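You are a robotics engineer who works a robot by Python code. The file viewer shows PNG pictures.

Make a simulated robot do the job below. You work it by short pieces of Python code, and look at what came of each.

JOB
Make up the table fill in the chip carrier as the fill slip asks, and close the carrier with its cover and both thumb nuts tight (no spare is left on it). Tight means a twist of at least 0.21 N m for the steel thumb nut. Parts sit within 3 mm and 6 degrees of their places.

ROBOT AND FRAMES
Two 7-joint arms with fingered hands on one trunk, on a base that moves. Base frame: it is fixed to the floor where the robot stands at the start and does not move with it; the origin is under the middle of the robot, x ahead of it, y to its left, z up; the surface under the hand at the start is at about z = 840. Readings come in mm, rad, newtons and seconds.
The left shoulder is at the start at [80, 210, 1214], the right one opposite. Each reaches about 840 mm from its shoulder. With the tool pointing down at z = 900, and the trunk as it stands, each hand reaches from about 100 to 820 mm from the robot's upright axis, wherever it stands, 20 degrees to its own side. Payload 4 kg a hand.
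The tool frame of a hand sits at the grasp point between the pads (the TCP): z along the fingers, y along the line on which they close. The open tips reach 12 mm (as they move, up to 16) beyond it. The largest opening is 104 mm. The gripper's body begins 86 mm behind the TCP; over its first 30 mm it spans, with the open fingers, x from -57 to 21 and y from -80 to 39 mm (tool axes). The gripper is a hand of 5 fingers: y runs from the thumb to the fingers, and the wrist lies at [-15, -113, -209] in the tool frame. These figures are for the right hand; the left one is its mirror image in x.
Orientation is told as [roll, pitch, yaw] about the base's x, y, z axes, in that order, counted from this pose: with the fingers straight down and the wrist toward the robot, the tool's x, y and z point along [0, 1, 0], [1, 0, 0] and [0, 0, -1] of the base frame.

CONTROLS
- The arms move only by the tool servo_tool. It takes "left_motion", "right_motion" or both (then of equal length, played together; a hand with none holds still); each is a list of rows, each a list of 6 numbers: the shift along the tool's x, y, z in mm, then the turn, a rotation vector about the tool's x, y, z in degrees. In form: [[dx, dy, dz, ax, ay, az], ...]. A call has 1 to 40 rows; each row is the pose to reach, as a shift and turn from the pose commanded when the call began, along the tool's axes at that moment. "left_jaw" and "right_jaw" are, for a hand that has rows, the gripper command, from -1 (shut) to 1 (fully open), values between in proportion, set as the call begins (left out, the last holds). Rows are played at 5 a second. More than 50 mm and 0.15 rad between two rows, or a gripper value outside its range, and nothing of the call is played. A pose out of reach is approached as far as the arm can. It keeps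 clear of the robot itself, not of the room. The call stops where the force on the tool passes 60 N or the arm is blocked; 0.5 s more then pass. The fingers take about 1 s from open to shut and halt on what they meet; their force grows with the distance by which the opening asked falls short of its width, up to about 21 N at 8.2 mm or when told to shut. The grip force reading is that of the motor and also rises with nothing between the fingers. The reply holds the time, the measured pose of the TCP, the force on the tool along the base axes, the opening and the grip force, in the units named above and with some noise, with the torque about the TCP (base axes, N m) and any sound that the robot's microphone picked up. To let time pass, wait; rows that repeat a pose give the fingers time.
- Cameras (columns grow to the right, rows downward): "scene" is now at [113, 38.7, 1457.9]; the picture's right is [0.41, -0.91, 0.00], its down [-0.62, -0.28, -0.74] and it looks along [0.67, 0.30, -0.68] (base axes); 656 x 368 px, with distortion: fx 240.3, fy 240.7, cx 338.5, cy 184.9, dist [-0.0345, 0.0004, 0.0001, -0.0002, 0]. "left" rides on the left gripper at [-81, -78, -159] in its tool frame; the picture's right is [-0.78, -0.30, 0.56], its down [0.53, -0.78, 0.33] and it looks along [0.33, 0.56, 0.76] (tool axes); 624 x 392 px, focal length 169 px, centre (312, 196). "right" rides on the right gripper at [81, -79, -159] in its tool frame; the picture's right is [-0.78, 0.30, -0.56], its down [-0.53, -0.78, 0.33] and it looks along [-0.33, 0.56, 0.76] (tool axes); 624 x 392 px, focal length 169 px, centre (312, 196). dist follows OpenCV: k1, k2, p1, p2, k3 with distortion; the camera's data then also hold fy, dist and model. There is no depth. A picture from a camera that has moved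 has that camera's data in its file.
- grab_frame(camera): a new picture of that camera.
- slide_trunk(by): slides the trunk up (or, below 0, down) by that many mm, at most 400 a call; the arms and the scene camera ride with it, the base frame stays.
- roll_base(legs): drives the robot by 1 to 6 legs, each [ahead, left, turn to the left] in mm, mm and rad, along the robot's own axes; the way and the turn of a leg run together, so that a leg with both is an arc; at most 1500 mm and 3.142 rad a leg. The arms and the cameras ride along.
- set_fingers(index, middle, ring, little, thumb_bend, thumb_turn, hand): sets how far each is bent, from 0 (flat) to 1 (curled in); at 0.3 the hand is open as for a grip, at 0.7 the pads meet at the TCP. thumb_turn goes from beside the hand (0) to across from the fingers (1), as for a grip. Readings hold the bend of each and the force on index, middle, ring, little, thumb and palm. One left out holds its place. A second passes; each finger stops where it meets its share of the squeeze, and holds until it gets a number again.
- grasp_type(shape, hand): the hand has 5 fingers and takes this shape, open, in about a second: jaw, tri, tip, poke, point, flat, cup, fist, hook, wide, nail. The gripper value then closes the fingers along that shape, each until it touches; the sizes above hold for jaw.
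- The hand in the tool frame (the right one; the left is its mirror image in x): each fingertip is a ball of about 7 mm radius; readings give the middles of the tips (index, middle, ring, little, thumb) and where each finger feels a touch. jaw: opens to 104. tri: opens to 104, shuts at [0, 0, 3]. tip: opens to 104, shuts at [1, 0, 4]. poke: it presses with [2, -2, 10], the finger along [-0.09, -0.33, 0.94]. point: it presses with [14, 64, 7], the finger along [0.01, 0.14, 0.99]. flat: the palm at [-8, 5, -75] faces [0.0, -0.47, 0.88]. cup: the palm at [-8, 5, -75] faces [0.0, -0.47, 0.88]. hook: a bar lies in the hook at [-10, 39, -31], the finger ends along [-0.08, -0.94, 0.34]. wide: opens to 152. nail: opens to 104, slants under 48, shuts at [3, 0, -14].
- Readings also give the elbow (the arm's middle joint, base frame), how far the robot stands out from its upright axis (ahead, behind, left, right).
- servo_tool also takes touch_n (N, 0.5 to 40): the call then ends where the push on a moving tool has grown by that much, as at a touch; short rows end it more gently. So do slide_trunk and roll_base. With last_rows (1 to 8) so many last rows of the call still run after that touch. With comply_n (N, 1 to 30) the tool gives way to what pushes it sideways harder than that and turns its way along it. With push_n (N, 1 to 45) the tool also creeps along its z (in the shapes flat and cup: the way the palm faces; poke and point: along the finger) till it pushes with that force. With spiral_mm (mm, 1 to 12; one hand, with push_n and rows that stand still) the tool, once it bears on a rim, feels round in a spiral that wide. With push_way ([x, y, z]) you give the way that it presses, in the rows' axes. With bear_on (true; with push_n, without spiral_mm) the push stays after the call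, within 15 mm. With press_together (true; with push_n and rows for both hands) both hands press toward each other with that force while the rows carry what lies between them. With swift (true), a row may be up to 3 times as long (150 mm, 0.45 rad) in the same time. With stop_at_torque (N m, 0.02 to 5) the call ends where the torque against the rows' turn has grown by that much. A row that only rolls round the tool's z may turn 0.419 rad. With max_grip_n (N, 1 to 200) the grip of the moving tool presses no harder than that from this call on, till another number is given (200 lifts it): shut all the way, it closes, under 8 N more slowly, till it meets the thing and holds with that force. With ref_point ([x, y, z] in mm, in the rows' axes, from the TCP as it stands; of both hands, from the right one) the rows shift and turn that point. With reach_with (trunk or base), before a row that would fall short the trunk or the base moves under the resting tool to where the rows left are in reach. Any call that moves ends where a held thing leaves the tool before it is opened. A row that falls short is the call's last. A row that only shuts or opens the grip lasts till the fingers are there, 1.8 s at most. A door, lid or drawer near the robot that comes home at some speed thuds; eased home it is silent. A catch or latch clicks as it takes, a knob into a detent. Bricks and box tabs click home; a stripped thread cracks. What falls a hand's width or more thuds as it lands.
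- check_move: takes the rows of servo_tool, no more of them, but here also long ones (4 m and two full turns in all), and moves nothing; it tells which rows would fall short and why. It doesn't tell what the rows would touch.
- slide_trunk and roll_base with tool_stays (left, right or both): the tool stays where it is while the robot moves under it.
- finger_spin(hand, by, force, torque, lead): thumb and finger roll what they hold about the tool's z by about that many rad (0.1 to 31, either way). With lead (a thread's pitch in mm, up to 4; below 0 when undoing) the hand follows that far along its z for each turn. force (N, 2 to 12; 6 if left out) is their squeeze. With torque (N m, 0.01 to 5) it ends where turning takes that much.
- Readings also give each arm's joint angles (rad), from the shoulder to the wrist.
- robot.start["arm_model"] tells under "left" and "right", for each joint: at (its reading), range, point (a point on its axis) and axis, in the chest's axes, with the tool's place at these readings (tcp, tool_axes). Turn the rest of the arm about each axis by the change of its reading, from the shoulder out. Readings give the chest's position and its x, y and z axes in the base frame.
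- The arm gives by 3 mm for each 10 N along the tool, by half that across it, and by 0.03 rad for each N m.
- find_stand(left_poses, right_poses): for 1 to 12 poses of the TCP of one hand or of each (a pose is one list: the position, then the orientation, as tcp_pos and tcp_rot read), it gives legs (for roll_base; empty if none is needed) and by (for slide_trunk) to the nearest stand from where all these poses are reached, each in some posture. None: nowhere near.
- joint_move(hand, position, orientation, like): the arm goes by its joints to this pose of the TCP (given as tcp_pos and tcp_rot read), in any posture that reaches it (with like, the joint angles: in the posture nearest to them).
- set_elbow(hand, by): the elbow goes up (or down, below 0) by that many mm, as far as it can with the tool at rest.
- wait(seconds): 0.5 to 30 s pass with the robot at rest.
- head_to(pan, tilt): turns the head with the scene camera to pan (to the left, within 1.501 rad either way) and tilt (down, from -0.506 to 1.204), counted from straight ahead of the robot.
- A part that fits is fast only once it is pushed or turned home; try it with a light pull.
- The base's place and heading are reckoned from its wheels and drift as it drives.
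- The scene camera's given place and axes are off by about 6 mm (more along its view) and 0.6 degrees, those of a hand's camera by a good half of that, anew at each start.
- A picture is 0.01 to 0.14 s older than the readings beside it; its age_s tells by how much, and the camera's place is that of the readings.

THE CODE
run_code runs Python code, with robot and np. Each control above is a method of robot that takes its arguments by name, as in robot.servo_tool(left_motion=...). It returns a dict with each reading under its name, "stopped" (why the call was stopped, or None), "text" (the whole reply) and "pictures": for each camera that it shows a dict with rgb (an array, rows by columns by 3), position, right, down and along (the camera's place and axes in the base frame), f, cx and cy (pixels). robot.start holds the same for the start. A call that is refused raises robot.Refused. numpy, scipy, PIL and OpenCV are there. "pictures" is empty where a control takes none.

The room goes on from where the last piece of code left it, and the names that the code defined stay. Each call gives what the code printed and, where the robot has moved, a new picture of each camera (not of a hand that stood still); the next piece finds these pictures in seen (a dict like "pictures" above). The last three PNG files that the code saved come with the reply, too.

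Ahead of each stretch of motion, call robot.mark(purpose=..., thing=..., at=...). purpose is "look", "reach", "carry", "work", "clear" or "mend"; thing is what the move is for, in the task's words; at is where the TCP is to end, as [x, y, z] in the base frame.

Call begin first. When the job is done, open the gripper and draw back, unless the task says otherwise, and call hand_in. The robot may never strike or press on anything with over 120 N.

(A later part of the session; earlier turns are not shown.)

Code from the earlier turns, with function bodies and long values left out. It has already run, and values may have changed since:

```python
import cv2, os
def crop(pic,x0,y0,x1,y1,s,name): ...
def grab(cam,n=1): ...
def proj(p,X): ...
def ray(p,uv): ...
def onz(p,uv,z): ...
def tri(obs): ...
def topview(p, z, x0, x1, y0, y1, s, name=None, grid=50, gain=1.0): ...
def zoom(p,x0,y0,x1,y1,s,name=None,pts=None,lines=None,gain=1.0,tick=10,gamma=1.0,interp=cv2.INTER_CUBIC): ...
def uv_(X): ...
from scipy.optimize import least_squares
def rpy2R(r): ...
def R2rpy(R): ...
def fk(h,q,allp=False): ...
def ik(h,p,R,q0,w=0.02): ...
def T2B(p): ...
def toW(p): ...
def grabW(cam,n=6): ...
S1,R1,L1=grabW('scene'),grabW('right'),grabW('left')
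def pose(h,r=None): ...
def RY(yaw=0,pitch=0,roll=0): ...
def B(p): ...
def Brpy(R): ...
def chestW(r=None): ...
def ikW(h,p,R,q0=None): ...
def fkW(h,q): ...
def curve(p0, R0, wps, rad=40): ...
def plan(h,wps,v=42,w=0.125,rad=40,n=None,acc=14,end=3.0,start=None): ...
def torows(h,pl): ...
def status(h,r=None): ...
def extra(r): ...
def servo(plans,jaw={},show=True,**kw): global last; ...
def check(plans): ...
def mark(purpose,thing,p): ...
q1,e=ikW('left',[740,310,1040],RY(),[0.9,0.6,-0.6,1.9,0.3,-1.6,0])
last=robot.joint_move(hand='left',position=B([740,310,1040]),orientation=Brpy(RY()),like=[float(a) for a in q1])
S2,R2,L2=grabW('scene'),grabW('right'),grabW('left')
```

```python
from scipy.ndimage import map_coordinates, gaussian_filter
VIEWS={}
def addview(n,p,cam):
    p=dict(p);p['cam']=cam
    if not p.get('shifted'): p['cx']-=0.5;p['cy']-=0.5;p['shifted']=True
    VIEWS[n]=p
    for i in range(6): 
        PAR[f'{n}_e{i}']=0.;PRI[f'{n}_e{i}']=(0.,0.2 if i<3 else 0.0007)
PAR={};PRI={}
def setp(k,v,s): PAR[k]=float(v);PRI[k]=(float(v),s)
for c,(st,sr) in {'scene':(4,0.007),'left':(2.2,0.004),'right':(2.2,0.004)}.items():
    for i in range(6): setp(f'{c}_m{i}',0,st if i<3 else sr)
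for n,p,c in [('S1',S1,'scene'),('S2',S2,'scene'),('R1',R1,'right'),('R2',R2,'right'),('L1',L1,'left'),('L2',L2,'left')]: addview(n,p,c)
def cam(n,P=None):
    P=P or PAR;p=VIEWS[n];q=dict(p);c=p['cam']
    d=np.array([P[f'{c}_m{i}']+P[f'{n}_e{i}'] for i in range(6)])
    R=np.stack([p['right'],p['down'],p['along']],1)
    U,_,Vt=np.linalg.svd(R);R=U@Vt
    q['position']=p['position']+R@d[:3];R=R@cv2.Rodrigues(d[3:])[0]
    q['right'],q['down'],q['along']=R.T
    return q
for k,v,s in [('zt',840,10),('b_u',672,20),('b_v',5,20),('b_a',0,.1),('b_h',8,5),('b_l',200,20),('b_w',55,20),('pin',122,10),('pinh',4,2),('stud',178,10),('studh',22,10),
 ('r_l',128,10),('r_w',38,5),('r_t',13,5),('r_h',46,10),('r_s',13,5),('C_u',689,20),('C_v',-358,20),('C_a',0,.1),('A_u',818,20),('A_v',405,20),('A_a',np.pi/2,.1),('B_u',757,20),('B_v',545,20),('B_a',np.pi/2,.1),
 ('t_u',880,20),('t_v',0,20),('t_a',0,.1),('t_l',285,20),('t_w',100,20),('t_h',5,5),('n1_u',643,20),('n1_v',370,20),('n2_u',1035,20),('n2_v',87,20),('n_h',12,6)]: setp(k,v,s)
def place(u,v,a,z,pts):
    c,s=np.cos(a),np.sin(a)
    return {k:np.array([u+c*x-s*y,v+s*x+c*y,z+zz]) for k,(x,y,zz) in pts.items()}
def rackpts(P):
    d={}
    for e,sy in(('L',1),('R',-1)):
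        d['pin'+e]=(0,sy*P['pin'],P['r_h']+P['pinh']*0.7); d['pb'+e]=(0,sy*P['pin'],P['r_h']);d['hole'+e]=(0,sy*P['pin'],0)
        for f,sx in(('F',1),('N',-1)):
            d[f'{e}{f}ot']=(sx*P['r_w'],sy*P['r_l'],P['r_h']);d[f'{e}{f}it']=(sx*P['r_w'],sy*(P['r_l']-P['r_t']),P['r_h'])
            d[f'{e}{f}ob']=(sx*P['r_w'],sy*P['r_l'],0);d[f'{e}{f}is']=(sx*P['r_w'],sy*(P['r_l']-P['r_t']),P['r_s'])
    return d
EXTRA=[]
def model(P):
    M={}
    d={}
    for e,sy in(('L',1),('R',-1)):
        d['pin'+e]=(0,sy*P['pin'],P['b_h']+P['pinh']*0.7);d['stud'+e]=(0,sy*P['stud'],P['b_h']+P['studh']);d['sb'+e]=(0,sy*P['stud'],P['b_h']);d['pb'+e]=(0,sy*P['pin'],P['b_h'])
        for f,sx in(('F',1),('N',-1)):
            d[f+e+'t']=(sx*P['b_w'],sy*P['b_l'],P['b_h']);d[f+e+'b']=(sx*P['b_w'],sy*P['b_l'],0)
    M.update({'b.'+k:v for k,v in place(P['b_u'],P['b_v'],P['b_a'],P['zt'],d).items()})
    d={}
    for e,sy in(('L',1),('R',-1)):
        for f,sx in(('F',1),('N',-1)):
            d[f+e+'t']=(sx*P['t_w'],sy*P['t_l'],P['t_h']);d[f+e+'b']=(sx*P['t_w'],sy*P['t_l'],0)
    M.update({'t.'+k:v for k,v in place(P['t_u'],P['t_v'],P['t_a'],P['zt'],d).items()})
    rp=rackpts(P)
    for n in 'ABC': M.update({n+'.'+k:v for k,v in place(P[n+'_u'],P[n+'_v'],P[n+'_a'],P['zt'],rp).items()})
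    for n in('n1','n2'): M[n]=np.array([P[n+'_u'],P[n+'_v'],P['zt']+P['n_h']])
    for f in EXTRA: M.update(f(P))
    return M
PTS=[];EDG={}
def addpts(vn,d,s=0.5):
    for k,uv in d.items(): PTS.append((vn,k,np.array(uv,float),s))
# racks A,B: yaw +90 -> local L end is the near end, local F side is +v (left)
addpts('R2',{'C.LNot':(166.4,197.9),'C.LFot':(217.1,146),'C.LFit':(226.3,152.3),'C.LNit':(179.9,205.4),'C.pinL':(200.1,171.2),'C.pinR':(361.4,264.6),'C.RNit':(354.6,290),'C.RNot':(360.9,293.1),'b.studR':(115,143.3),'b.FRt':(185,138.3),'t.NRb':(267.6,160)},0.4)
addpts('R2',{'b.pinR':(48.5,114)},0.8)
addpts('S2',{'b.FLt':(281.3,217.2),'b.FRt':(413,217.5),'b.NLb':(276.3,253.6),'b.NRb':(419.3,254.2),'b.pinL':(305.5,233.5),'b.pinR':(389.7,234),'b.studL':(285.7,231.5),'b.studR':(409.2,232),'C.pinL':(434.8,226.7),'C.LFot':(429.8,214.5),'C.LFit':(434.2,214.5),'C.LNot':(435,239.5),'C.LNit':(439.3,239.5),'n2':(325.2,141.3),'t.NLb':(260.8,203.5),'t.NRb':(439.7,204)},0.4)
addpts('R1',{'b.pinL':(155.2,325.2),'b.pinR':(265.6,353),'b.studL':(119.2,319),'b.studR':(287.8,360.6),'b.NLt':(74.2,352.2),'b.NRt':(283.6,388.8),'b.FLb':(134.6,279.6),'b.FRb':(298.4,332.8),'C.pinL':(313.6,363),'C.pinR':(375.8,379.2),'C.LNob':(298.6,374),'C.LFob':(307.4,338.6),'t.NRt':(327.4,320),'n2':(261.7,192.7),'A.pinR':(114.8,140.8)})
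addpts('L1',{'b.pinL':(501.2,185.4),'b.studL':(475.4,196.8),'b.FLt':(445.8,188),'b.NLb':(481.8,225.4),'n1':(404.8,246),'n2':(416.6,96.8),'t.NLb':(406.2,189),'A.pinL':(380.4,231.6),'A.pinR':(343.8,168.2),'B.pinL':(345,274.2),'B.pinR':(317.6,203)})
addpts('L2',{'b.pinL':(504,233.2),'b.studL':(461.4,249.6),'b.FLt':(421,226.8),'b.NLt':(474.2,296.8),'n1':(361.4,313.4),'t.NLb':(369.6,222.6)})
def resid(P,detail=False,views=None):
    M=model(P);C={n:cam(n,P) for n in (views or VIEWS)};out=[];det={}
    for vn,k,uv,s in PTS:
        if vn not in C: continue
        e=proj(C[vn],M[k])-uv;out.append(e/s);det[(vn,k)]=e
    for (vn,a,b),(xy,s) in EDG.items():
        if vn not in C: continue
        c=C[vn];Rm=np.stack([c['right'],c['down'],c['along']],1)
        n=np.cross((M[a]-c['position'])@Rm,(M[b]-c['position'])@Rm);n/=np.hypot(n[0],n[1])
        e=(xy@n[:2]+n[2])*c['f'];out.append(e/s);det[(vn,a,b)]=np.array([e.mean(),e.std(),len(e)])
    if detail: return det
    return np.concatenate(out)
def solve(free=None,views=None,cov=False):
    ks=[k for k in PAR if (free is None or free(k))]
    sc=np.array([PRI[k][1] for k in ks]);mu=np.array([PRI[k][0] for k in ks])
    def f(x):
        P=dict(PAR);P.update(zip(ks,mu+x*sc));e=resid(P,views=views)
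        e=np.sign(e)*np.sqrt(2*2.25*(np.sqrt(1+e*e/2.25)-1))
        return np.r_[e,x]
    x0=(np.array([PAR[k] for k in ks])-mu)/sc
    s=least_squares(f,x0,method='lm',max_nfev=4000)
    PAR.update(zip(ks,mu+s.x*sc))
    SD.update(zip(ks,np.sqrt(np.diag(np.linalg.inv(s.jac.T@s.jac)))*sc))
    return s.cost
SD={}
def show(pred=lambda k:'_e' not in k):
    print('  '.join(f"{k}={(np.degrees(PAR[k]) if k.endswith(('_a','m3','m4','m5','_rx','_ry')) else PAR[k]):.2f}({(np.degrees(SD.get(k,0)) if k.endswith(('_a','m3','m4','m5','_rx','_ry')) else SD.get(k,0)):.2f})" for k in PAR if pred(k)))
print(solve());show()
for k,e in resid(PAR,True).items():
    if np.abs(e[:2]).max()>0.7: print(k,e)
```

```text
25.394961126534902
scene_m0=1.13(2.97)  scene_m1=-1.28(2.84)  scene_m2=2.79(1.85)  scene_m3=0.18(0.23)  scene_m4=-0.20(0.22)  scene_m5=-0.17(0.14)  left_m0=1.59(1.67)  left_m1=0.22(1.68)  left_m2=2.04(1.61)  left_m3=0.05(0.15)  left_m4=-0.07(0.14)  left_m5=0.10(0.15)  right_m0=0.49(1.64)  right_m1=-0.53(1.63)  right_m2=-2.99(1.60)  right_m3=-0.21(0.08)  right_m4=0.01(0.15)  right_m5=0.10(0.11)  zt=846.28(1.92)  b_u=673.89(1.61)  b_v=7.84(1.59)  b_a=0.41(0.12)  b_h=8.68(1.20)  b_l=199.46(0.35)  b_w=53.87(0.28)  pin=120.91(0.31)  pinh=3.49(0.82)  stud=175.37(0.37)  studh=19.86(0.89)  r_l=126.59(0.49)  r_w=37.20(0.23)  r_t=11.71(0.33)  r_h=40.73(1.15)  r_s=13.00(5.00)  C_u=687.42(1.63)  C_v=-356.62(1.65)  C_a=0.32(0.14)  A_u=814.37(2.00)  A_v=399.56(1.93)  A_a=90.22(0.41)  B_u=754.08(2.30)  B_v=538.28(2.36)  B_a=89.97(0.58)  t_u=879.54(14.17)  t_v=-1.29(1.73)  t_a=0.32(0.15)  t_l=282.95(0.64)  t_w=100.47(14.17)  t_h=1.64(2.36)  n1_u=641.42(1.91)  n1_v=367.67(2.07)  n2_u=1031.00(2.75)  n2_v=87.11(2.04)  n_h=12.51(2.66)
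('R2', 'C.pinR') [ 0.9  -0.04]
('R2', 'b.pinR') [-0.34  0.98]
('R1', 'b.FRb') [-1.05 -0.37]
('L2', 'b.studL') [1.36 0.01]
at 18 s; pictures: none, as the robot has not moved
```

```python
def findedge(vn,a,b,win=2.0,s=0.25,t0=0.08,t1=0.92,minG=6,mask=None,step=1.5,pol=0,store=True):
    c=cam(vn);M=model(PAR);A,Bq=M[a],M[b]
    L=A+(Bq-A)*np.linspace(t0,t1,400)[:,None]
    L=L[((L-c['position'])@c['along'])>20]
    if len(L)<2: return None
    q=proj(c,L);H,W=c['rgb'].shape[:2]
    ok=(q[:,0]>4)&(q[:,0]<W-5)&(q[:,1]>4)&(q[:,1]<H-5)
    if ok.sum()<3: return None
    q=q[ok];sl=np.r_[0,np.cumsum(np.linalg.norm(np.diff(q,axis=0),axis=1))]
    n=int(min(60,max(3,sl[-1]/step)));ss=np.linspace(0,sl[-1],n)
    p=np.stack([np.interp(ss,sl,q[:,k]) for k in(0,1)],1)
    tg=np.gradient(p,axis=0);tg/=np.linalg.norm(tg,axis=1,keepdims=True);nm=np.stack([-tg[:,1],tg[:,0]],1)
    offs=np.arange(-win-1,win+1.01,0.1);im=c['f32'];prof=0
    for al in(-0.8,0,0.8):
        X=p[:,None,:]+nm[:,None,:]*offs[None,:,None]+tg[:,None,:]*al
        prof=prof+cv2.remap(im,X[...,0].astype(np.float32),X[...,1].astype(np.float32),cv2.INTER_CUBIC)/3
    g=(prof[:,10:]-prof[:,:-10]);G=np.linalg.norm(g,axis=2)
    if pol: G=G*(np.sign(g.sum(2))==pol)
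    G=gaussian_filter(G,(0,2));o=offs[5:-5];G=G*(np.abs(o)<=win+0.3)
    i=G.argmax(1);good=(G.max(1)>minG)&(np.abs(o[i])<win)
    pts=p+nm*o[i][:,None]
    if mask is not None: good&=~mask[np.clip(pts[:,1].round().astype(int),0,H-1),np.clip(pts[:,0].round().astype(int),0,W-1)]
    if good.sum()<2: return None
    pts=pts[good];d=ray(c,pts);Rm=np.stack([c['right'],c['down'],c['along']],1);d=d@Rm;xy=d[:,:2]/d[:,2:]
    if store: EDG[(vn,a,b)]=(xy,s*np.sqrt(max(1,len(xy)/2.5)))
    return pts
def boxsil(vn,pre):
    M=model(PAR);c=cam(vn)['position'];ctr=(M[pre+'FLb']+M[pre+'NRb'])/2;out=[]
    for a,b in(('FL','FR'),('NL','NR'),('FL','NL'),('FR','NR')):
        mid=(M[pre+a+'b']+M[pre+b+'b'])/2;sees=(c-mid)[:2]@(mid-ctr)[:2]>0
        out.append((pre+a+('b' if sees else 't'),pre+b+('b' if sees else 't')))
    return out
def racklines(n):
    E=[]
    for e in 'LR':
        E+=[(f'{e}Not',f'{e}Fot'),(f'{e}Nit',f'{e}Fit'),(f'{e}Not',f'{e}Nit'),(f'{e}Fot',f'{e}Fit'),(f'{e}Nob',f'{e}Fob')]
        for f in 'NF': E+=[(f'{e}{f}ot',f'{e}{f}ob'),(f'{e}{f}it',f'{e}{f}is')]
    for f in 'NF': E+=[(f'L{f}is',f'R{f}is'),(f'L{f}ob',f'R{f}ob')]
    return [(n+'.'+a,n+'.'+b) for a,b in E]
def overlay(vn,box,s,name,E=(),pts=(),**kw):
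    M=model(PAR);c=cam(vn)
    return zoom(c,*box,s,name,pts=[M[k] if isinstance(k,str) else k for k in pts] if len(pts) else None,lines=[[M[a] if isinstance(a,str) else a for a in e] for e in E],**kw)
for vn in('S2','R1','R2','L1','L2'):
    for a,b in boxsil(vn,'b.'): findedge(vn,a,b,minG=25)
for vn in('S2','R1','R2','L1','L2'):
    a,b=boxsil(vn,'t.')[1];findedge(vn,a,b,minG=15,s=0.35)
for a,b in [('LNot','LFot'),('LFot','LFit'),('LNit','LFit'),('LFit','LFis'),('LNot','LNob')]: findedge('R2','C.'+a,'C.'+b,win=1.5,minG=4,t0=0.15,t1=0.85)
findedge('R2','C.LFis','C.RFis',win=1.5,t1=0.62,pol=1)
for a,b in [('RNit','RFit'),('RNot','RFot')]: findedge('R2','C.'+a,'C.'+b,win=1.5,minG=4,t0=0.08,t1=0.45)
print(solve());show()
for k,e in resid(PAR,True).items():
    if np.abs(e[:2]).max()>0.6 or len(e)==3: print(k,e)
overlay('R2',(155,135,375,305),7,'a.png',racklines('C'),['C.pinL','C.pinR'])
```

```text
85.4044383061287
scene_m0=0.55(2.91)  scene_m1=-1.90(2.72)  scene_m2=2.56(1.69)  scene_m3=0.17(0.21)  scene_m4=-0.22(0.22)  scene_m5=-0.19(0.12)  left_m0=2.83(1.56)  left_m1=0.33(1.62)  left_m2=2.87(1.53)  left_m3=-0.00(0.14)  left_m4=-0.20(0.13)  left_m5=0.10(0.10)  right_m0=0.79(1.58)  right_m1=-1.06(1.57)  right_m2=-4.17(1.52)  right_m3=-0.14(0.07)  right_m4=-0.02(0.13)  right_m5=0.13(0.09)  zt=844.85(1.60)  b_u=674.19(1.57)  b_v=8.72(1.55)  b_a=0.47(0.10)  b_h=10.34(0.64)  b_l=199.33(0.22)  b_w=54.12(0.14)  pin=120.79(0.29)  pinh=3.92(0.75)  stud=175.08(0.34)  studh=20.37(0.70)  r_l=126.93(0.42)  r_w=37.53(0.17)  r_t=11.98(0.15)  r_h=43.31(0.75)  r_s=10.86(1.07)  C_u=687.52(1.60)  C_v=-355.85(1.61)  C_a=0.37(0.12)  A_u=813.95(1.93)  A_v=399.93(1.83)  A_a=90.33(0.40)  B_u=753.27(2.18)  B_v=537.96(2.18)  B_a=90.06(0.57)  t_u=879.67(14.16)  t_v=-0.45(1.69)  t_a=0.41(0.11)  t_l=283.00(0.56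)  t_w=100.33(14.17)  t_h=3.35(2.27)  n1_u=641.46(1.84)  n1_v=368.08(1.93)  n2_u=1032.61(2.61)  n2_v=87.91(1.98)  n_h=12.12(2.42)
('R2', 'C.LNot') [-0.79  0.47]
('R2', 'C.pinR') [ 1.11 -0.15]
('R2', 'b.pinR') [0.83 1.36]
('S2', 'b.NRb') [-0.83  0.04]
('R1', 'b.FRb') [-1.49 -0.79]
('L1', 'b.studL') [ 0.3 -0.6]
('L1', 'b.FLt') [ 0.03 -0.72]
('L2', 'b.studL') [1.23 0.16]
('S2', 'b.FLt', 'b.FRt') [-0.02  0.08 60.  ]
('S2', 'b.NLb', 'b.NRb') [ 0.08  0.1  50.  ]
('S2', 'b.FLt', 'b.NLt') [-0.05  0.11 20.  ]
('S2', 'b.FRt', 'b.NRt') [ 0.01  0.09 20.  ]
('R1', 'b.FLb', 'b.FRb') [-0.16  0.2  48.  ]
('R1', 'b.NLt', 'b.NRt') [ 0.13  0.45 60.  ]
('R1', 'b.FLt', 'b.NLt') [-0.08  0.46 52.  ]
('R1', 'b.FRt', 'b.NRt') [ 0.25  0.25 22.  ]
('R2', 'b.FLt', 'b.FRt') [ 0.08  0.14 60.  ]
('R2', 'b.NLb', 'b.NRb') [-0.27  0.76 36.  ]
('R2', 'b.FRb', 'b.NRb') [-0.16  0.14 24.  ]
('L1', 'b.FLt', 'b.FRt') [ 0.05  0.08 60.  ]
('L1', 'b.NLb', 'b.NRb') [-0.18  0.71 52.  ]
('L1', 'b.FLb', 'b.NLb') [-0.08  0.06 28.  ]
('L2', 'b.FLt', 'b.FRt') [-0.15  0.12 60.  ]
('L2', 'b.NLt', 'b.NRt') [ 0.14  0.14 60.  ]
('L2', 'b.FLb', 'b.NLb') [ 0.1   0.09 47.  ]
('S2', 't.NLb', 't.NRb') [ 0.22  0.11 60.  ]
('R1', 't.NLb', 't.NRb') [-0.04  0.19 60.  ]
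('R2', 't.NLb', 't.NRb') [ 0.09  0.11 60.  ]
('L1', 't.NLb', 't.NRb') [-0.01  0.09 60.  ]
('L2', 't.NLb', 't.NRb') [ 0.1   0.11 60.  ]
('R2', 'C.LNot', 'C.LFot') [ 0.1   0.16 33.  ]
('R2', 'C.LFot', 'C.LFit') [-0.02  0.04  5.  ]
('R2', 'C.LNit', 'C.LFit') [-0.16  0.14 31.  ]
('R2', 'C.LFit', 'C.LFis') [-0.1   0.55  5.  ]
('R2', 'C.LNot', 'C.LNob') [0.2  0.08 3.  ]
('R2', 'C.LFis', 'C.RFis') [0.01 0.08 4.  ]
('R2', 'C.RNit', 'C.RFit') [-0.05  0.07 13.  ]
('R2', 'C.RNot', 'C.RFot') [ 0.17  0.15 13.  ]
at 18 s; pictures: a.png
```

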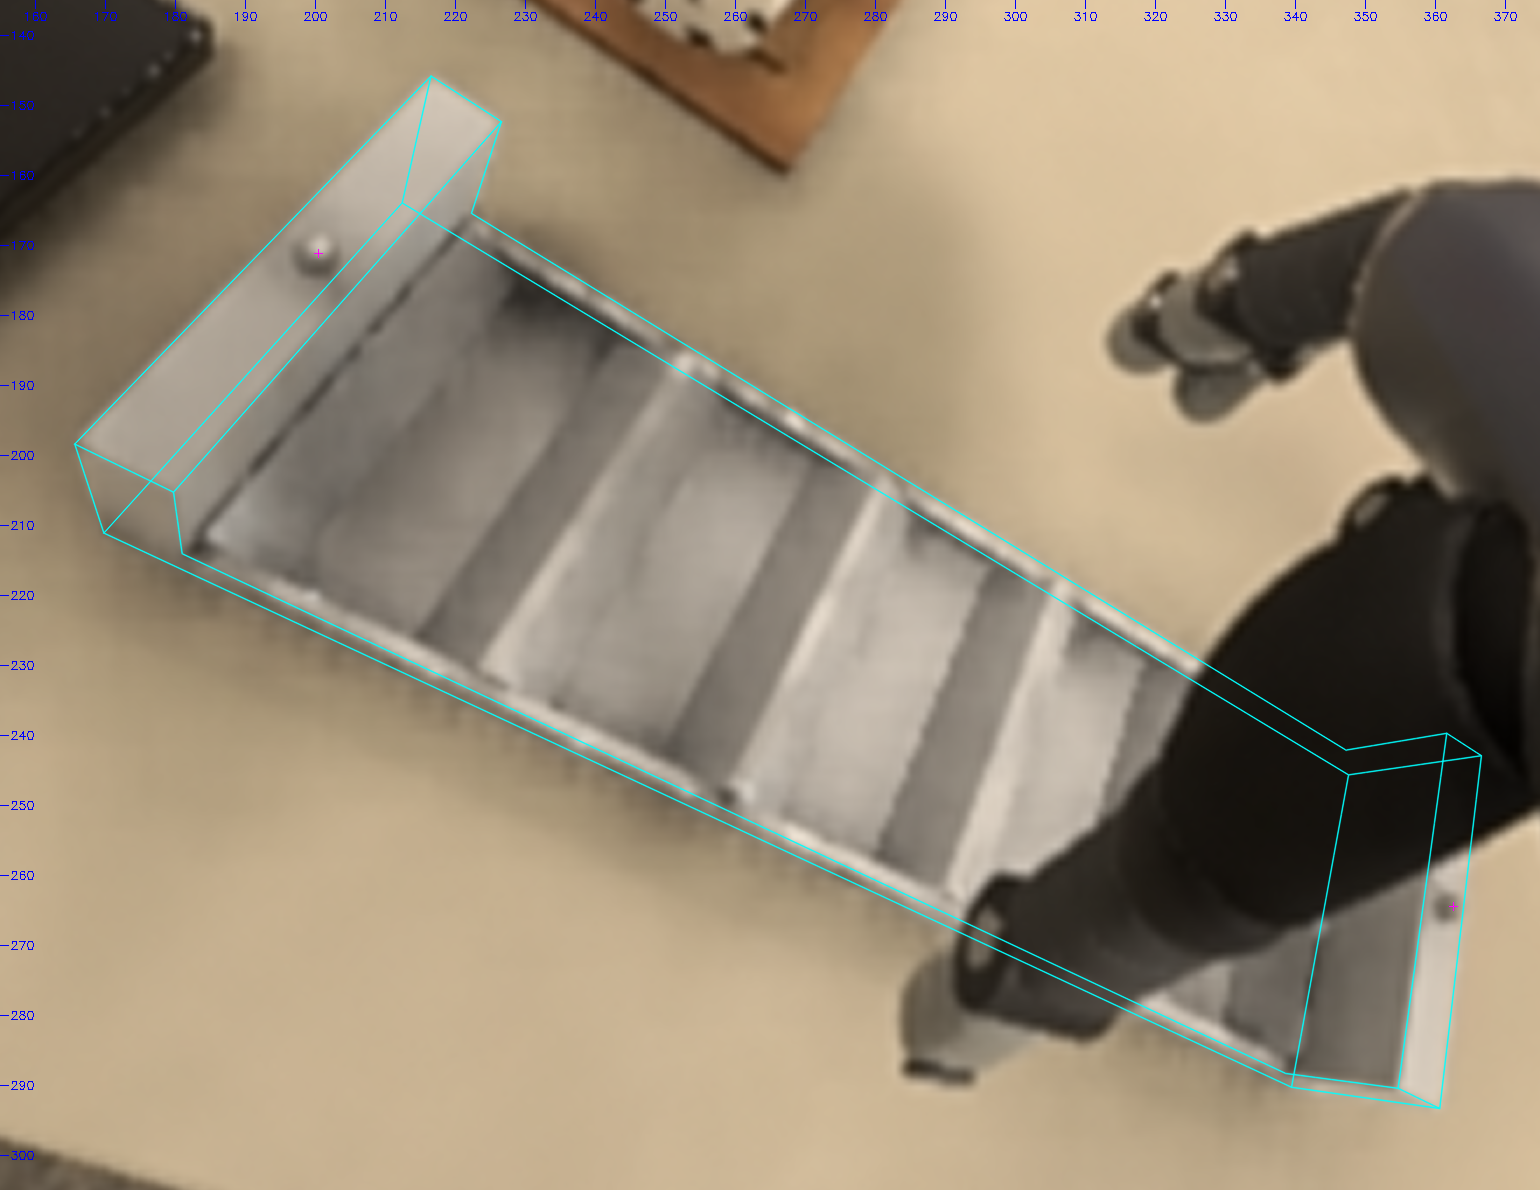

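```python
def tipsW(h,r=None):
    r=r or last;p,R=pose(h,r);return p+np.array(r[h+'_fingertips'])@R.T
def sphere(c,X,rad):
    d=X-c['position'];d/=np.linalg.norm(d);a=np.cross(d,[0.3,0.2,1]);a/=np.linalg.norm(a);b=np.cross(d,a)
    t=np.linspace(0,2*np.pi,25)[:,None];return X+rad*(np.cos(t)*a+np.sin(t)*b)
for vn,h,box,nm in(('R2','right',(275,160,365,300),'a.png'),('L2','left',(255,160,345,300),'b.png')):
    c=cam(vn);T=tipsW(h)
    zoom(c,*box,11,nm,lines=[sphere(c,X,7) for X in T[[0,1,4]]],pts=T[[0,1,4]],gamma=0.7)
```

```text
at 18 s; pictures: a.png, b.png
```

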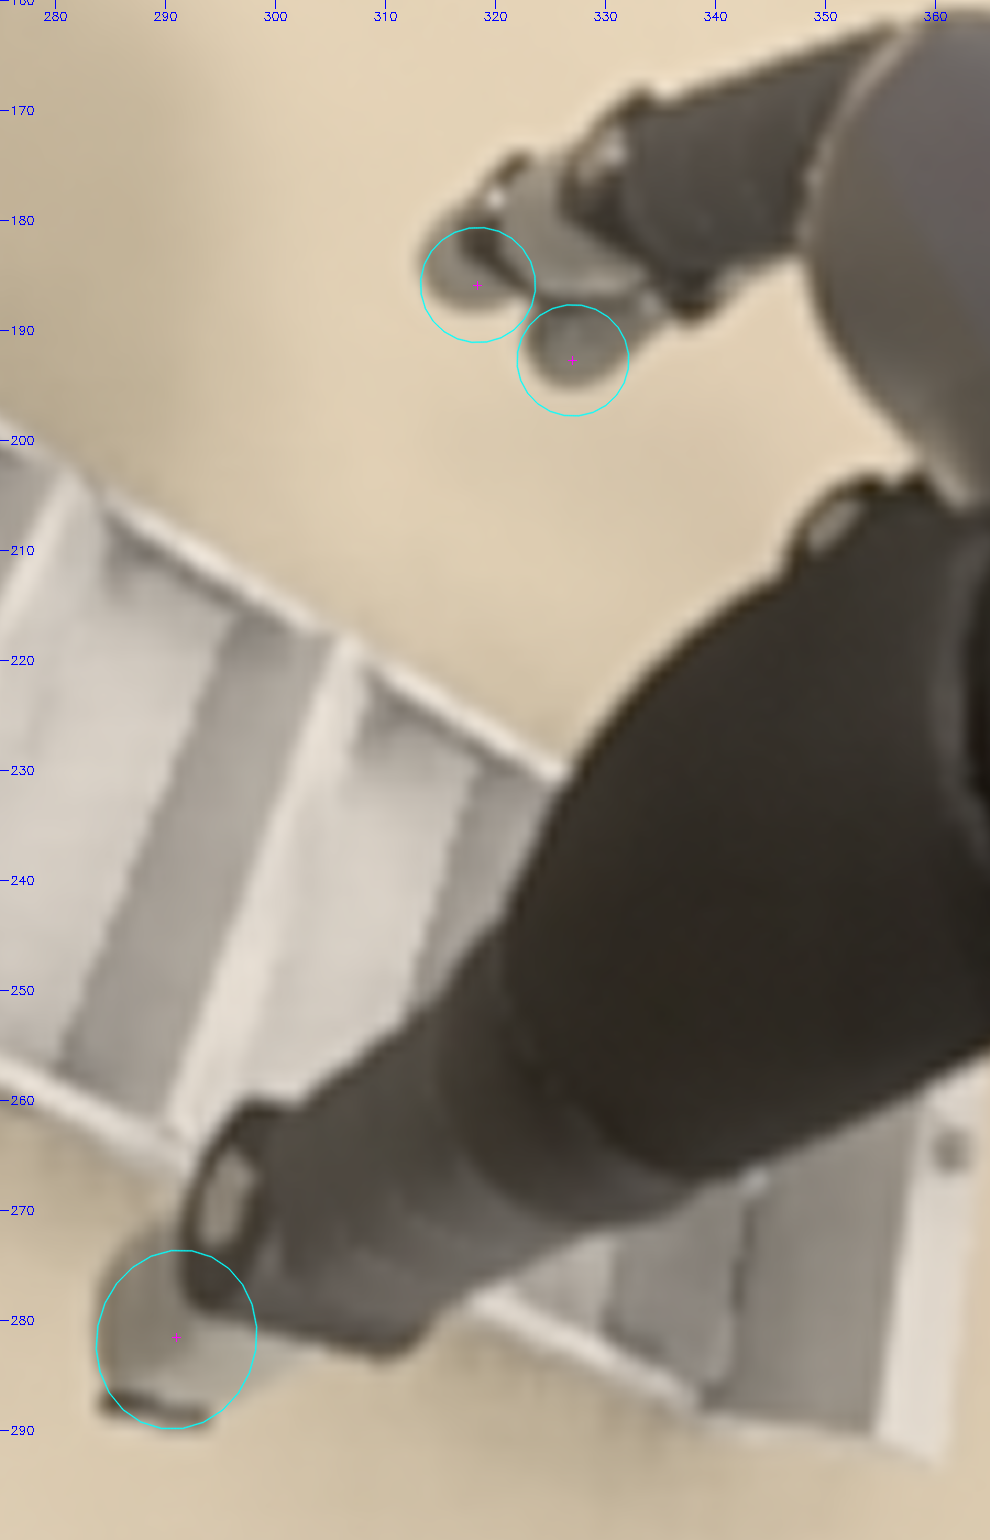

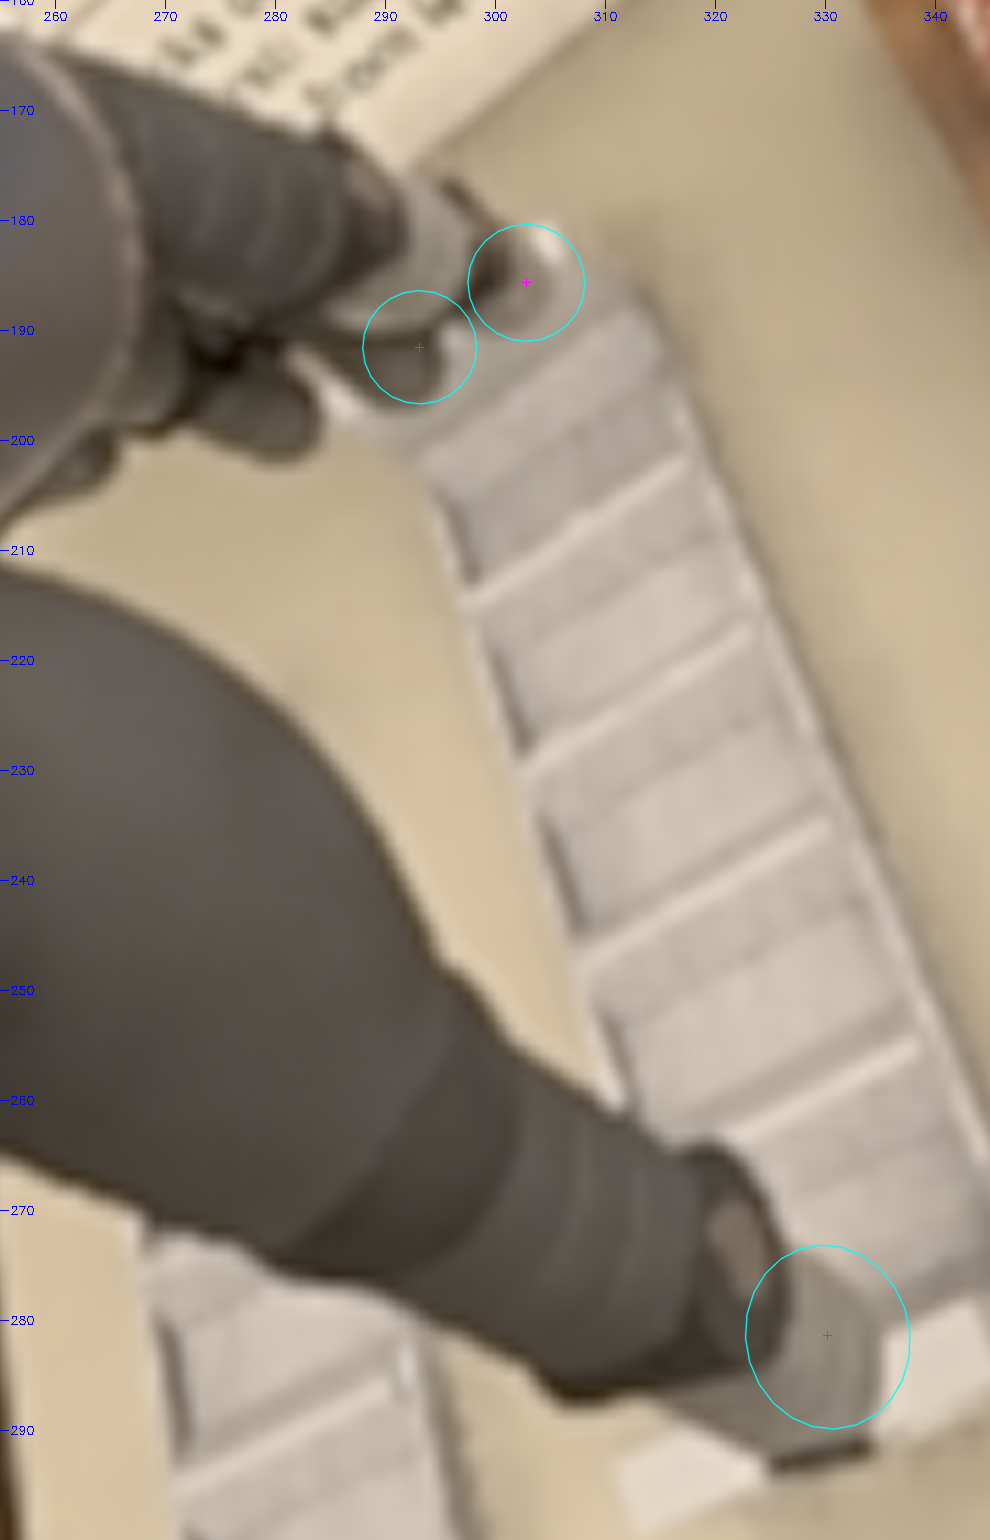

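```python
FIX={}
EXTRA.append(lambda P:FIX)
for vn,h,d in(('R2','right',{0:(317.7,183.6),1:(327.2,190.9),4:(290.7,279.5)}),('L2','left',{0:(300.8,185.8),1:(291.2,192.8),4:(328,282.5)})):
    T=tipsW(h)
    for i,uv in d.items(): FIX[f'{vn}.tip{i}']=T[i];addpts(vn,{f'{vn}.tip{i}':uv},0.5 if i<4 else 0.9)
print(solve());show()
for k,e in resid(PAR,True).items():
    if 'tip' in k[1]: print(k,e)
```

```text
89.63745455936302
scene_m0=1.54(2.83)  scene_m1=-1.05(2.57)  scene_m2=3.48(1.12)  scene_m3=0.14(0.21)  scene_m4=-0.13(0.21)  scene_m5=-0.13(0.11)  left_m0=5.05(0.68)  left_m1=-0.32(0.71)  left_m2=3.24(0.91)  left_m3=0.01(0.13)  left_m4=-0.16(0.12)  left_m5=0.18(0.07)  right_m0=0.97(0.64)  right_m1=1.34(0.52)  right_m2=-3.09(0.88)  right_m3=-0.14(0.07)  right_m4=0.06(0.11)  right_m5=0.19(0.07)  zt=843.42(0.97)  b_u=673.57(0.57)  b_v=6.71(0.43)  b_a=0.39(0.08)  b_h=10.28(0.64)  b_l=199.35(0.21)  b_w=54.12(0.13)  pin=120.79(0.29)  pinh=3.92(0.74)  stud=175.10(0.34)  studh=20.41(0.70)  r_l=126.93(0.42)  r_w=37.52(0.17)  r_t=11.97(0.15)  r_h=43.35(0.75)  r_s=11.02(1.05)  C_u=686.34(0.65)  C_v=-357.87(0.56)  C_a=0.29(0.11)  A_u=813.77(1.15)  A_v=397.78(0.98)  A_a=90.26(0.39)  B_u=753.38(1.44)  B_v=535.87(1.43)  B_a=89.97(0.57)  t_u=879.36(14.15)  t_v=-2.75(0.64)  t_a=0.34(0.09)  t_l=283.01(0.54)  t_w=100.66(14.15)  t_h=3.43(2.27)  n1_u=641.39(0.95)  n1_v=366.25(1.17)  n2_u=1032.19(2.16)  n2_v=85.38(1.11)  n_h=11.92(2.41)
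('R2', 'R2.tip0') [0.36 0.37]
('R2', 'R2.tip1') [-0.47 -0.01]
('R2', 'R2.tip4') [-0.12  0.12]
('L2', 'L2.tip0') [0.11 0.41]
('L2', 'L2.tip1') [ 0.07 -0.73]
('L2', 'L2.tip4') [-0.22 -0.26]
at 18 s; pictures: none, as the robot has not moved
```

```python
def jawv(op): return float(np.clip(op/52-1,-1,1))
Rg=RY(0.3)
mark('reach','first chip rack',[686.8,-357.7,858])
r=servo({'right':plan('right',[([686.8,-357.7,885],Rg,15),([686.8,-357.7,866],Rg)],v=16,acc=6)},jaw={'right':jawv(88)})
print(r['right_fingertips'])
p,R=pose('right')
pl=[(np.array([686.8,-357.7,z]),Rg) for z in np.arange(p[2]-1.5,851,-1.5)]
r=servo({'right':pl},touch_n=2.0)
print(r['right_fingertips']);print(r['text'])
```

```text
t 19.3 rows 6 stopped None right joints allow a turn about the tool's z of: [4.189, -1.222]
  right p=[ 687.  -354.7  867.6] rpy=[0.   0.11 0.06] F=[-0.1  0.  -0.1] T=[-0.02 -0.01  0.02] open=87.3 grip=0.0 ff=[0.0, 0.0, 0.0, 0.0, 0.0, 0.0] elbow=[ 371. -162.  995.] q=[ 0.17 -0.03  0.65  1.8   0.48 -1.32 -0.81]
[[8.1, 51.3, 4.1], [-9.1, 49.9, 3.7], [-24.8, -7.2, -56.3], [-35.4, -8.0, -61.1], [0.4, -51.1, 2.6]]
t 22.2 rows 11 stopped stopped in row 11 (right hand): the force on the tool changed by as much as was asked; the commanded pose now lies on the row's line, as far along as the tool got right joints allow a turn about the tool's z of: [4.014, -1.222] | stopped in row 11 (right hand): the force on the tool changed by as much as was asked; the commanded pose now lies on the row's line, as far along as the tool got
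  right p=[ 688.1 -357.   852.1] rpy=[ 0.46 -0.11  0.52] F=[-0.1 -0.1 -0.8] T=[-0.05  0.    0.01] open=87.2 grip=0.0 ff=[0.1, 0.0, 0.0, 0.0, 0.1, 0.0] elbow=[ 372. -162.  996.] q=[ 0.17 -0.03  0.65  1.75  0.5  -1.29 -0.85]
[[8.1, 51.3, 4.1], [-8.2, 51.2, 3.8], [-24.9, -6.7, -55.0], [-37.8, -8.2, -61.2], [-0.1, -51.9, 2.6]]
clock: 22.2
left_tcp_pos: [647.3, 477.5, 1040.7]
left_tcp_rot: [-0.001, -0.002, 0.241]
left_wrist_force: [1.7, -0.8, 0.3]
left_ft_torque: [0.03, -0.02, 0.02]
left_opening: 103.6
left_grip_force: 0.2
left_shape: jaw
left_bend: [0.3, 0.3, 0.3, 0.3, 0.3, 0.97]
left_finger forces: [0.0, 0.1, 0.1, 0.0, 0.0, 0.0]
left_fingertips: [[-6.2, 57.6, 3.5], [10.7, 59.7, 3.8], [27.9, 59.9, -0.5], [42.8, 57.3, -19.0], [0.2, -59.1, 2.4]]
left_joint angles: [1.213, 0.562, -1.051, 2.14, 0.525, -1.682, 0.19]
left_elbow: [320.4, 477.8, 1036.1]
right_tcp_pos: [753.2, -183.2, 852.1]
right_tcp_rot: [0.008, -0.002, 0.249]
right_wrist_force: [-0.1, -0.1, -0.8]
right_ft_torque: [-0.05, -0.01, 0.01]
right_opening: 87.2
right_grip_force: 0.0
right_shape: tri
right_bend: [0.36, 0.36, 0.95, 0.96, 0.37, 0.98]
right_finger forces: [0.1, 0.0, 0.0, 0.0, 0.1, 0.0]
right_fingertips: [[8.1, 51.3, 4.1], [-8.2, 51.2, 3.8], [-24.9, -6.7, -55.0], [-37.8, -8.2, -61.2], [-0.1, -51.9, 2.6]]
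right_joint angles: [0.173, -0.028, 0.653, 1.752, 0.501, -1.292, -0.852]
right_elbow: [399.8, -69.3, 996.5]
right joints allow a turn about the tool's z of: [4.014, -1.222]
trunk travel left (down, up): [-669.0, 171.0]
robot x, y, heading: [293.4, 101.4, 0.249]
stands out: [508.0, 270.0, 425.0, 458.0]
chest position: [297.0, 103.8, 1293.9]
chest axes: [[0.9693, 0.2457, -0.0017], [-0.2457, 0.9693, 0.0], [0.0016, 0.0005, 1.0]]
head pan, tilt: [0.0, 0.998]
stopped in row 11 (right hand): the force on the tool changed by as much as was asked; the commanded pose now lies on the row's line, as far along as the tool got
at 22 s; pictures: scene, right
```

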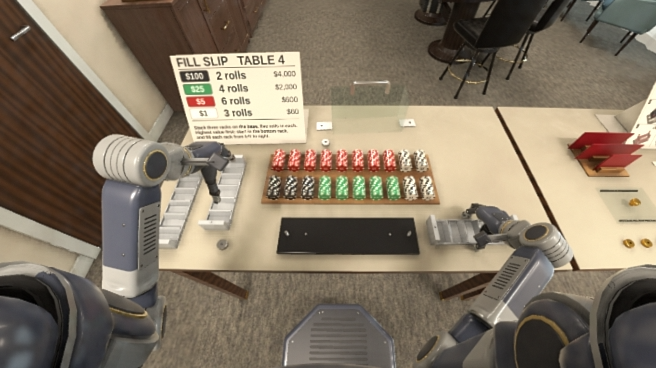

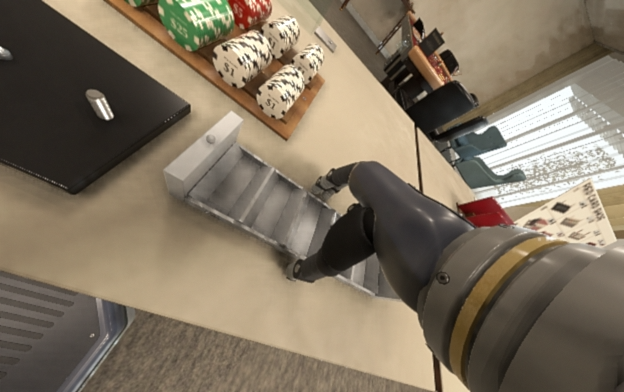

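```python
def newview(n,c,k=5): addview(n,grabW(c,k),c); RD[n]=last; return n
RD={}
newview('R3','right')
overlay('R3',(155,100,405,310),6,'a.png',racklines('C')+[sphere(cam('R3'),X,6.3) for X in tipsW('right')[[0,1,4]]],['C.pinL','C.pinR'],gamma=0.8)
overlay('R3',(0,0,200,200),6,'b.png',[('b.FLt','b.FRt','b.NRt','b.NLt'),('b.FRt','b.FRb','b.NRb','b.NLb'),('b.sbR','b.studR')],['b.pinR','b.pbR','b.studR'],gamma=0.6)
```

```text
at 22 s; pictures: a.png, b.png
```

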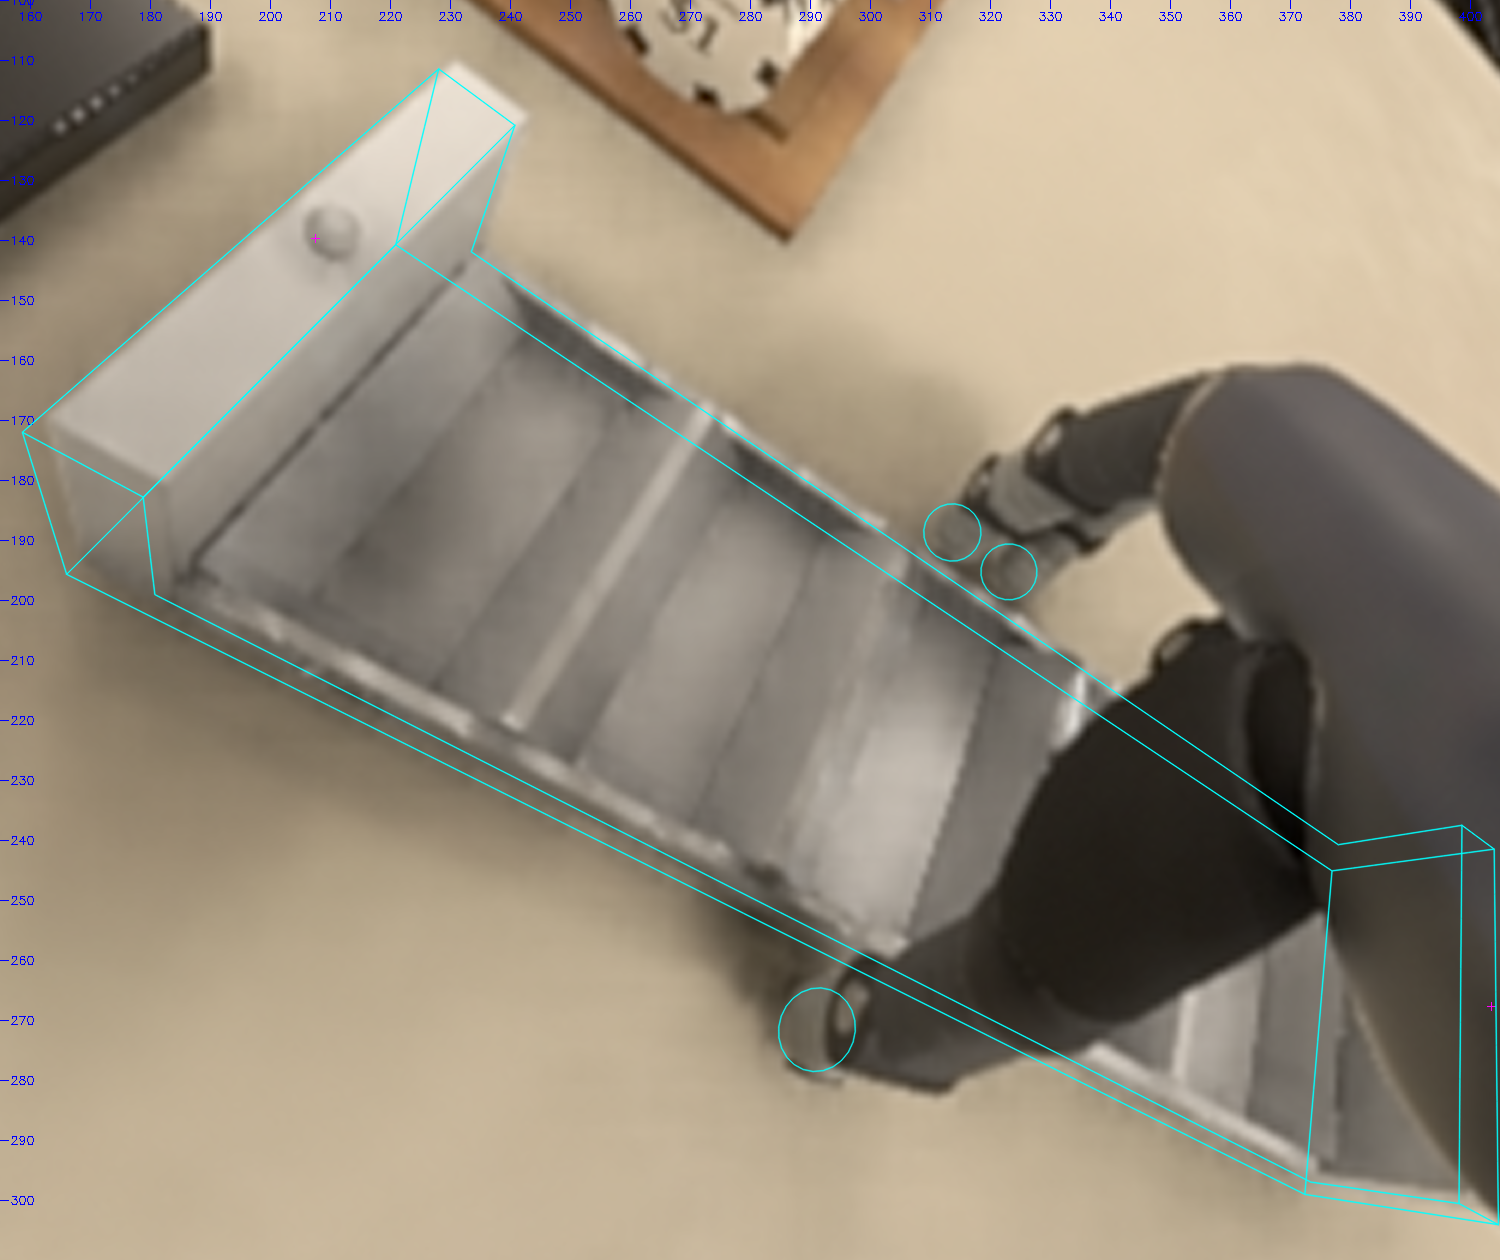

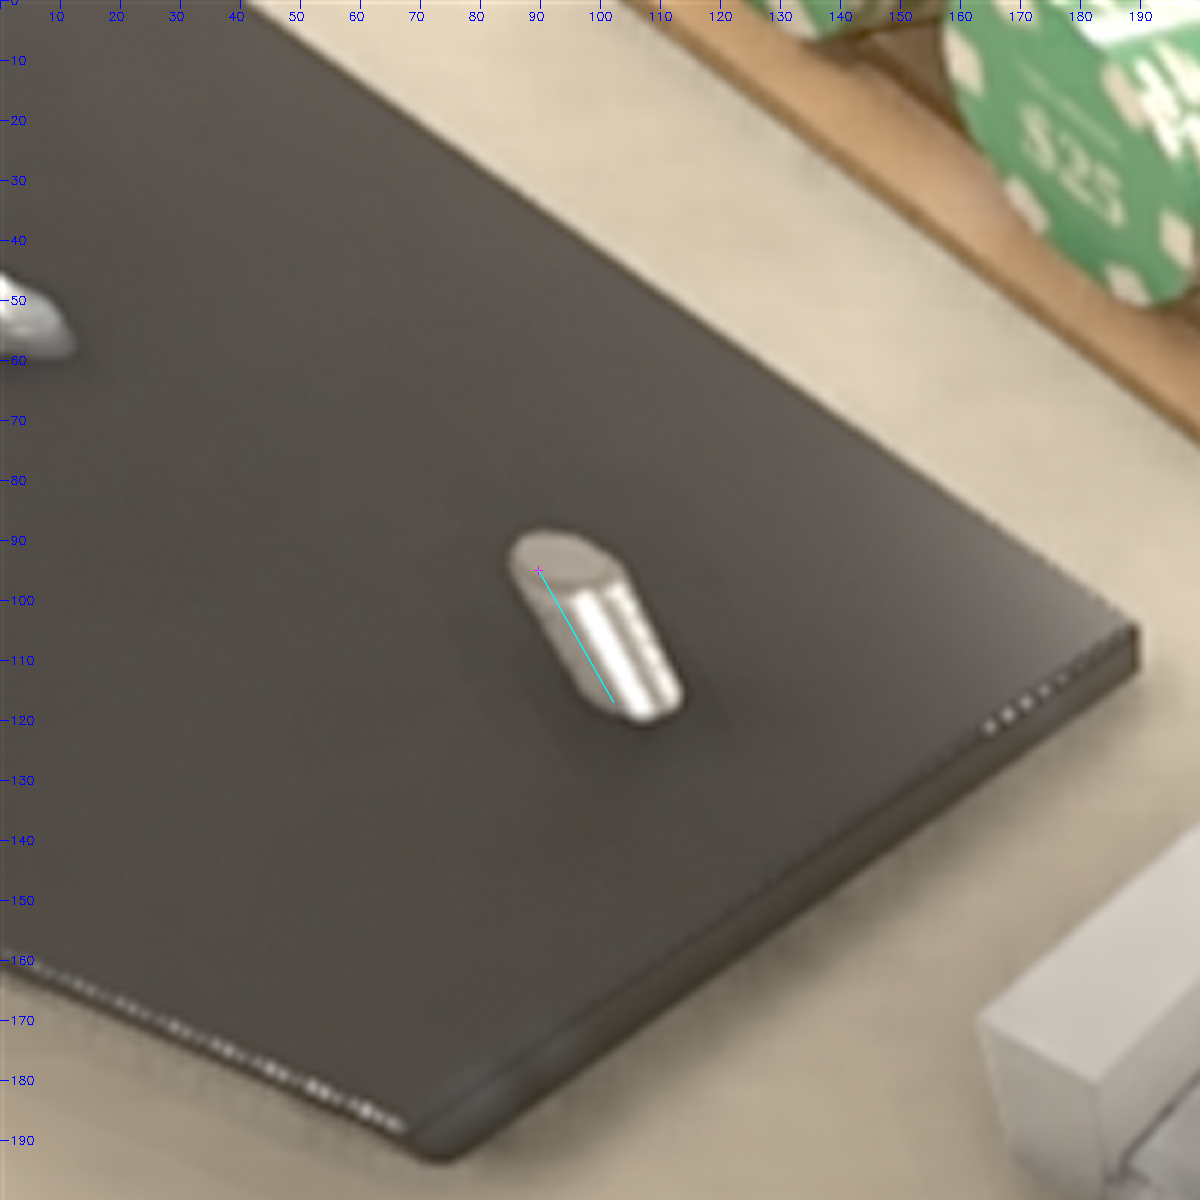

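```python
def toolfromcam(p,h):
    # tool pose implied by the picture's given camera data
    off,Rc=CAMOFF[h];R=np.stack([p['right'],p['down'],p['along']],1)@Rc.T
    return p['position']-R@off,R
CAMOFF={}
for h in('left','right'):
    p=robot.start['pictures'][h];R=rpy2R(robot.start[h+'_tcp_rot']);t=np.array(robot.start[h+'_tcp_pos'])
    CAMOFF[h]=(R.T@(p['position']-t),R.T@np.stack([p['right'],p['down'],p['along']],1));print(CAMOFF[h][0])
for n in('R1','R2','R3'):
    t,R=toolfromcam(VIEWS[n],'right');print(n,t,np.degrees(R2rpy(R)),VIEWS[n]['age_s'])
z=lambda x0,y0,s:(lambda X,Y:(x0+X/s,y0+Y/s))
a=z(155,100,6);b=z(0,0,6)
addpts('R3',{'C.LNot':a(47,417),'C.LFot':a(455,60),'C.LFit':a(529,115),'C.LNit':a(168,484),'C.pinL':a(332,230),'t.NRb':a(788,243),'b.studR':b(564,561),'b.FRt':b(1138,622),'b.FRb':b(1141,670)},0.5)
for n in VIEWS:
    for i in range(6): PRI[f'{n}_e{i}']=(0.,0.6 if i<3 else 0.002)
solve()
for a_,b_ in boxsil('R3','b.'): findedge('R3',a_,b_,minG=25)
a_,b_=boxsil('R3','t.')[1];findedge('R3',a_,b_,minG=15,s=0.35)
for a_,b_ in [('LNot','LFot'),('LFot','LFit'),('LNit','LFit'),('LFit','LFis'),('LNot','LNob'),('LNot','LNit')]: findedge('R3','C.'+a_,'C.'+b_,win=1.5,minG=4,t0=0.15,t1=0.85)
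findedge('R3','C.LFis','C.RFis',win=1.5,t1=0.42,pol=1)
print(solve());show();show(lambda k:'_e' in k and k[-1] in '012');print({k:round(np.degrees(v),2) for k,v in PAR.items() if '_e' in k and k[-1] in '345'})
overlay('R3',(155,100,405,310),6,'a.png',racklines('C'),['C.pinL','C.pinR'],gamma=0.8)
```

```text
[ -82.37  -78.76 -157.87]
[  82.24  -79.46 -157.4 ]
R1 [ 856.7    55.66 1188.8 ] [-0.13  0.13  0.44] 0.101
R2 [ 687.  -361.9  913.3] [-0.07  0.15 -0.03] 0.098
R3 [ 689.76 -358.51  853.12] [ 0.34 -0.07  0.5 ] 0.094
104.46643097370706
scene_m0=1.56(2.87)  scene_m1=-0.94(2.61)  scene_m2=3.40(1.25)  scene_m3=0.15(0.22)  scene_m4=-0.12(0.22)  scene_m5=-0.12(0.15)  left_m0=4.60(0.90)  left_m1=-0.36(0.93)  left_m2=3.21(1.05)  left_m3=0.02(0.16)  left_m4=-0.11(0.15)  left_m5=0.15(0.10)  right_m0=0.02(0.69)  right_m1=1.98(0.62)  right_m2=-3.69(0.96)  right_m3=-0.07(0.10)  right_m4=0.13(0.12)  right_m5=0.20(0.09)  zt=843.48(1.08)  b_u=673.70(0.65)  b_v=6.72(0.44)  b_a=0.38(0.08)  b_h=10.58(0.40)  b_l=199.24(0.28)  b_w=54.05(0.12)  pin=120.62(0.32)  pinh=3.35(0.58)  stud=174.99(0.36)  studh=20.21(0.50)  r_l=126.56(0.39)  r_w=37.54(0.14)  r_t=11.88(0.10)  r_h=43.99(0.56)  r_s=11.04(0.72)  C_u=686.25(0.69)  C_v=-357.55(0.64)  C_a=0.28(0.11)  A_u=813.81(1.29)  A_v=397.75(1.07)  A_a=90.22(0.40)  B_u=753.53(1.57)  B_v=535.85(1.58)  B_a=89.94(0.57)  t_u=879.47(14.15)  t_v=-2.54(0.63)  t_a=0.38(0.10)  t_l=282.80(0.58)  t_w=100.55(14.15)  t_h=4.21(2.22)  n1_u=641.50(1.04)  n1_v=366.08(1.26)  n2_u=1032.37(2.29)  n2_v=85.30(1.16)  n_h=12.09(2.44)
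S1_e0=0.00(0.60)  S1_e1=0.00(0.60)  S1_e2=0.00(0.60)  S2_e0=0.04(0.60)  S2_e1=-0.02(0.60)  S2_e2=0.08(0.59)  R1_e0=0.07(0.55)  R1_e1=-0.30(0.55)  R1_e2=-0.07(0.54)  R2_e0=0.61(0.44)  R2_e1=-0.31(0.44)  R2_e2=0.26(0.43)  L1_e0=-0.11(0.56)  L1_e1=-0.02(0.56)  L1_e2=-0.04(0.56)  L2_e0=0.45(0.55)  L2_e1=-0.01(0.54)  L2_e2=0.28(0.55)  R3_e0=-0.69(0.44)  R3_e1=0.76(0.45)  R3_e2=-0.46(0.45)
{'S1_e3': np.float64(0.0), 'S1_e4': np.float64(0.0), 'S1_e5': np.float64(0.0), 'S2_e3': np.float64(0.01), 'S2_e4': np.float64(-0.01), 'S2_e5': np.float64(-0.01), 'R1_e3': np.float64(-0.01), 'R1_e4': np.float64(0.06), 'R1_e5': np.float64(-0.03), 'R2_e3': np.float64(0.03), 'R2_e4': np.float64(0.02), 'R2_e5': np.float64(0.07), 'L1_e3': np.float64(0.02), 'L1_e4': np.float64(-0.02), 'L1_e5': np.float64(0.04), 'L2_e3': np.float64(-0.02), 'L2_e4': np.float64(-0.01), 'L2_e5': np.float64(-0.0), 'R3_e3': np.float64(-0.04), 'R3_e4': np.float64(-0.05), 'R3_e5': np.float64(0.01)}
at 22 s; pictures: a.png
```

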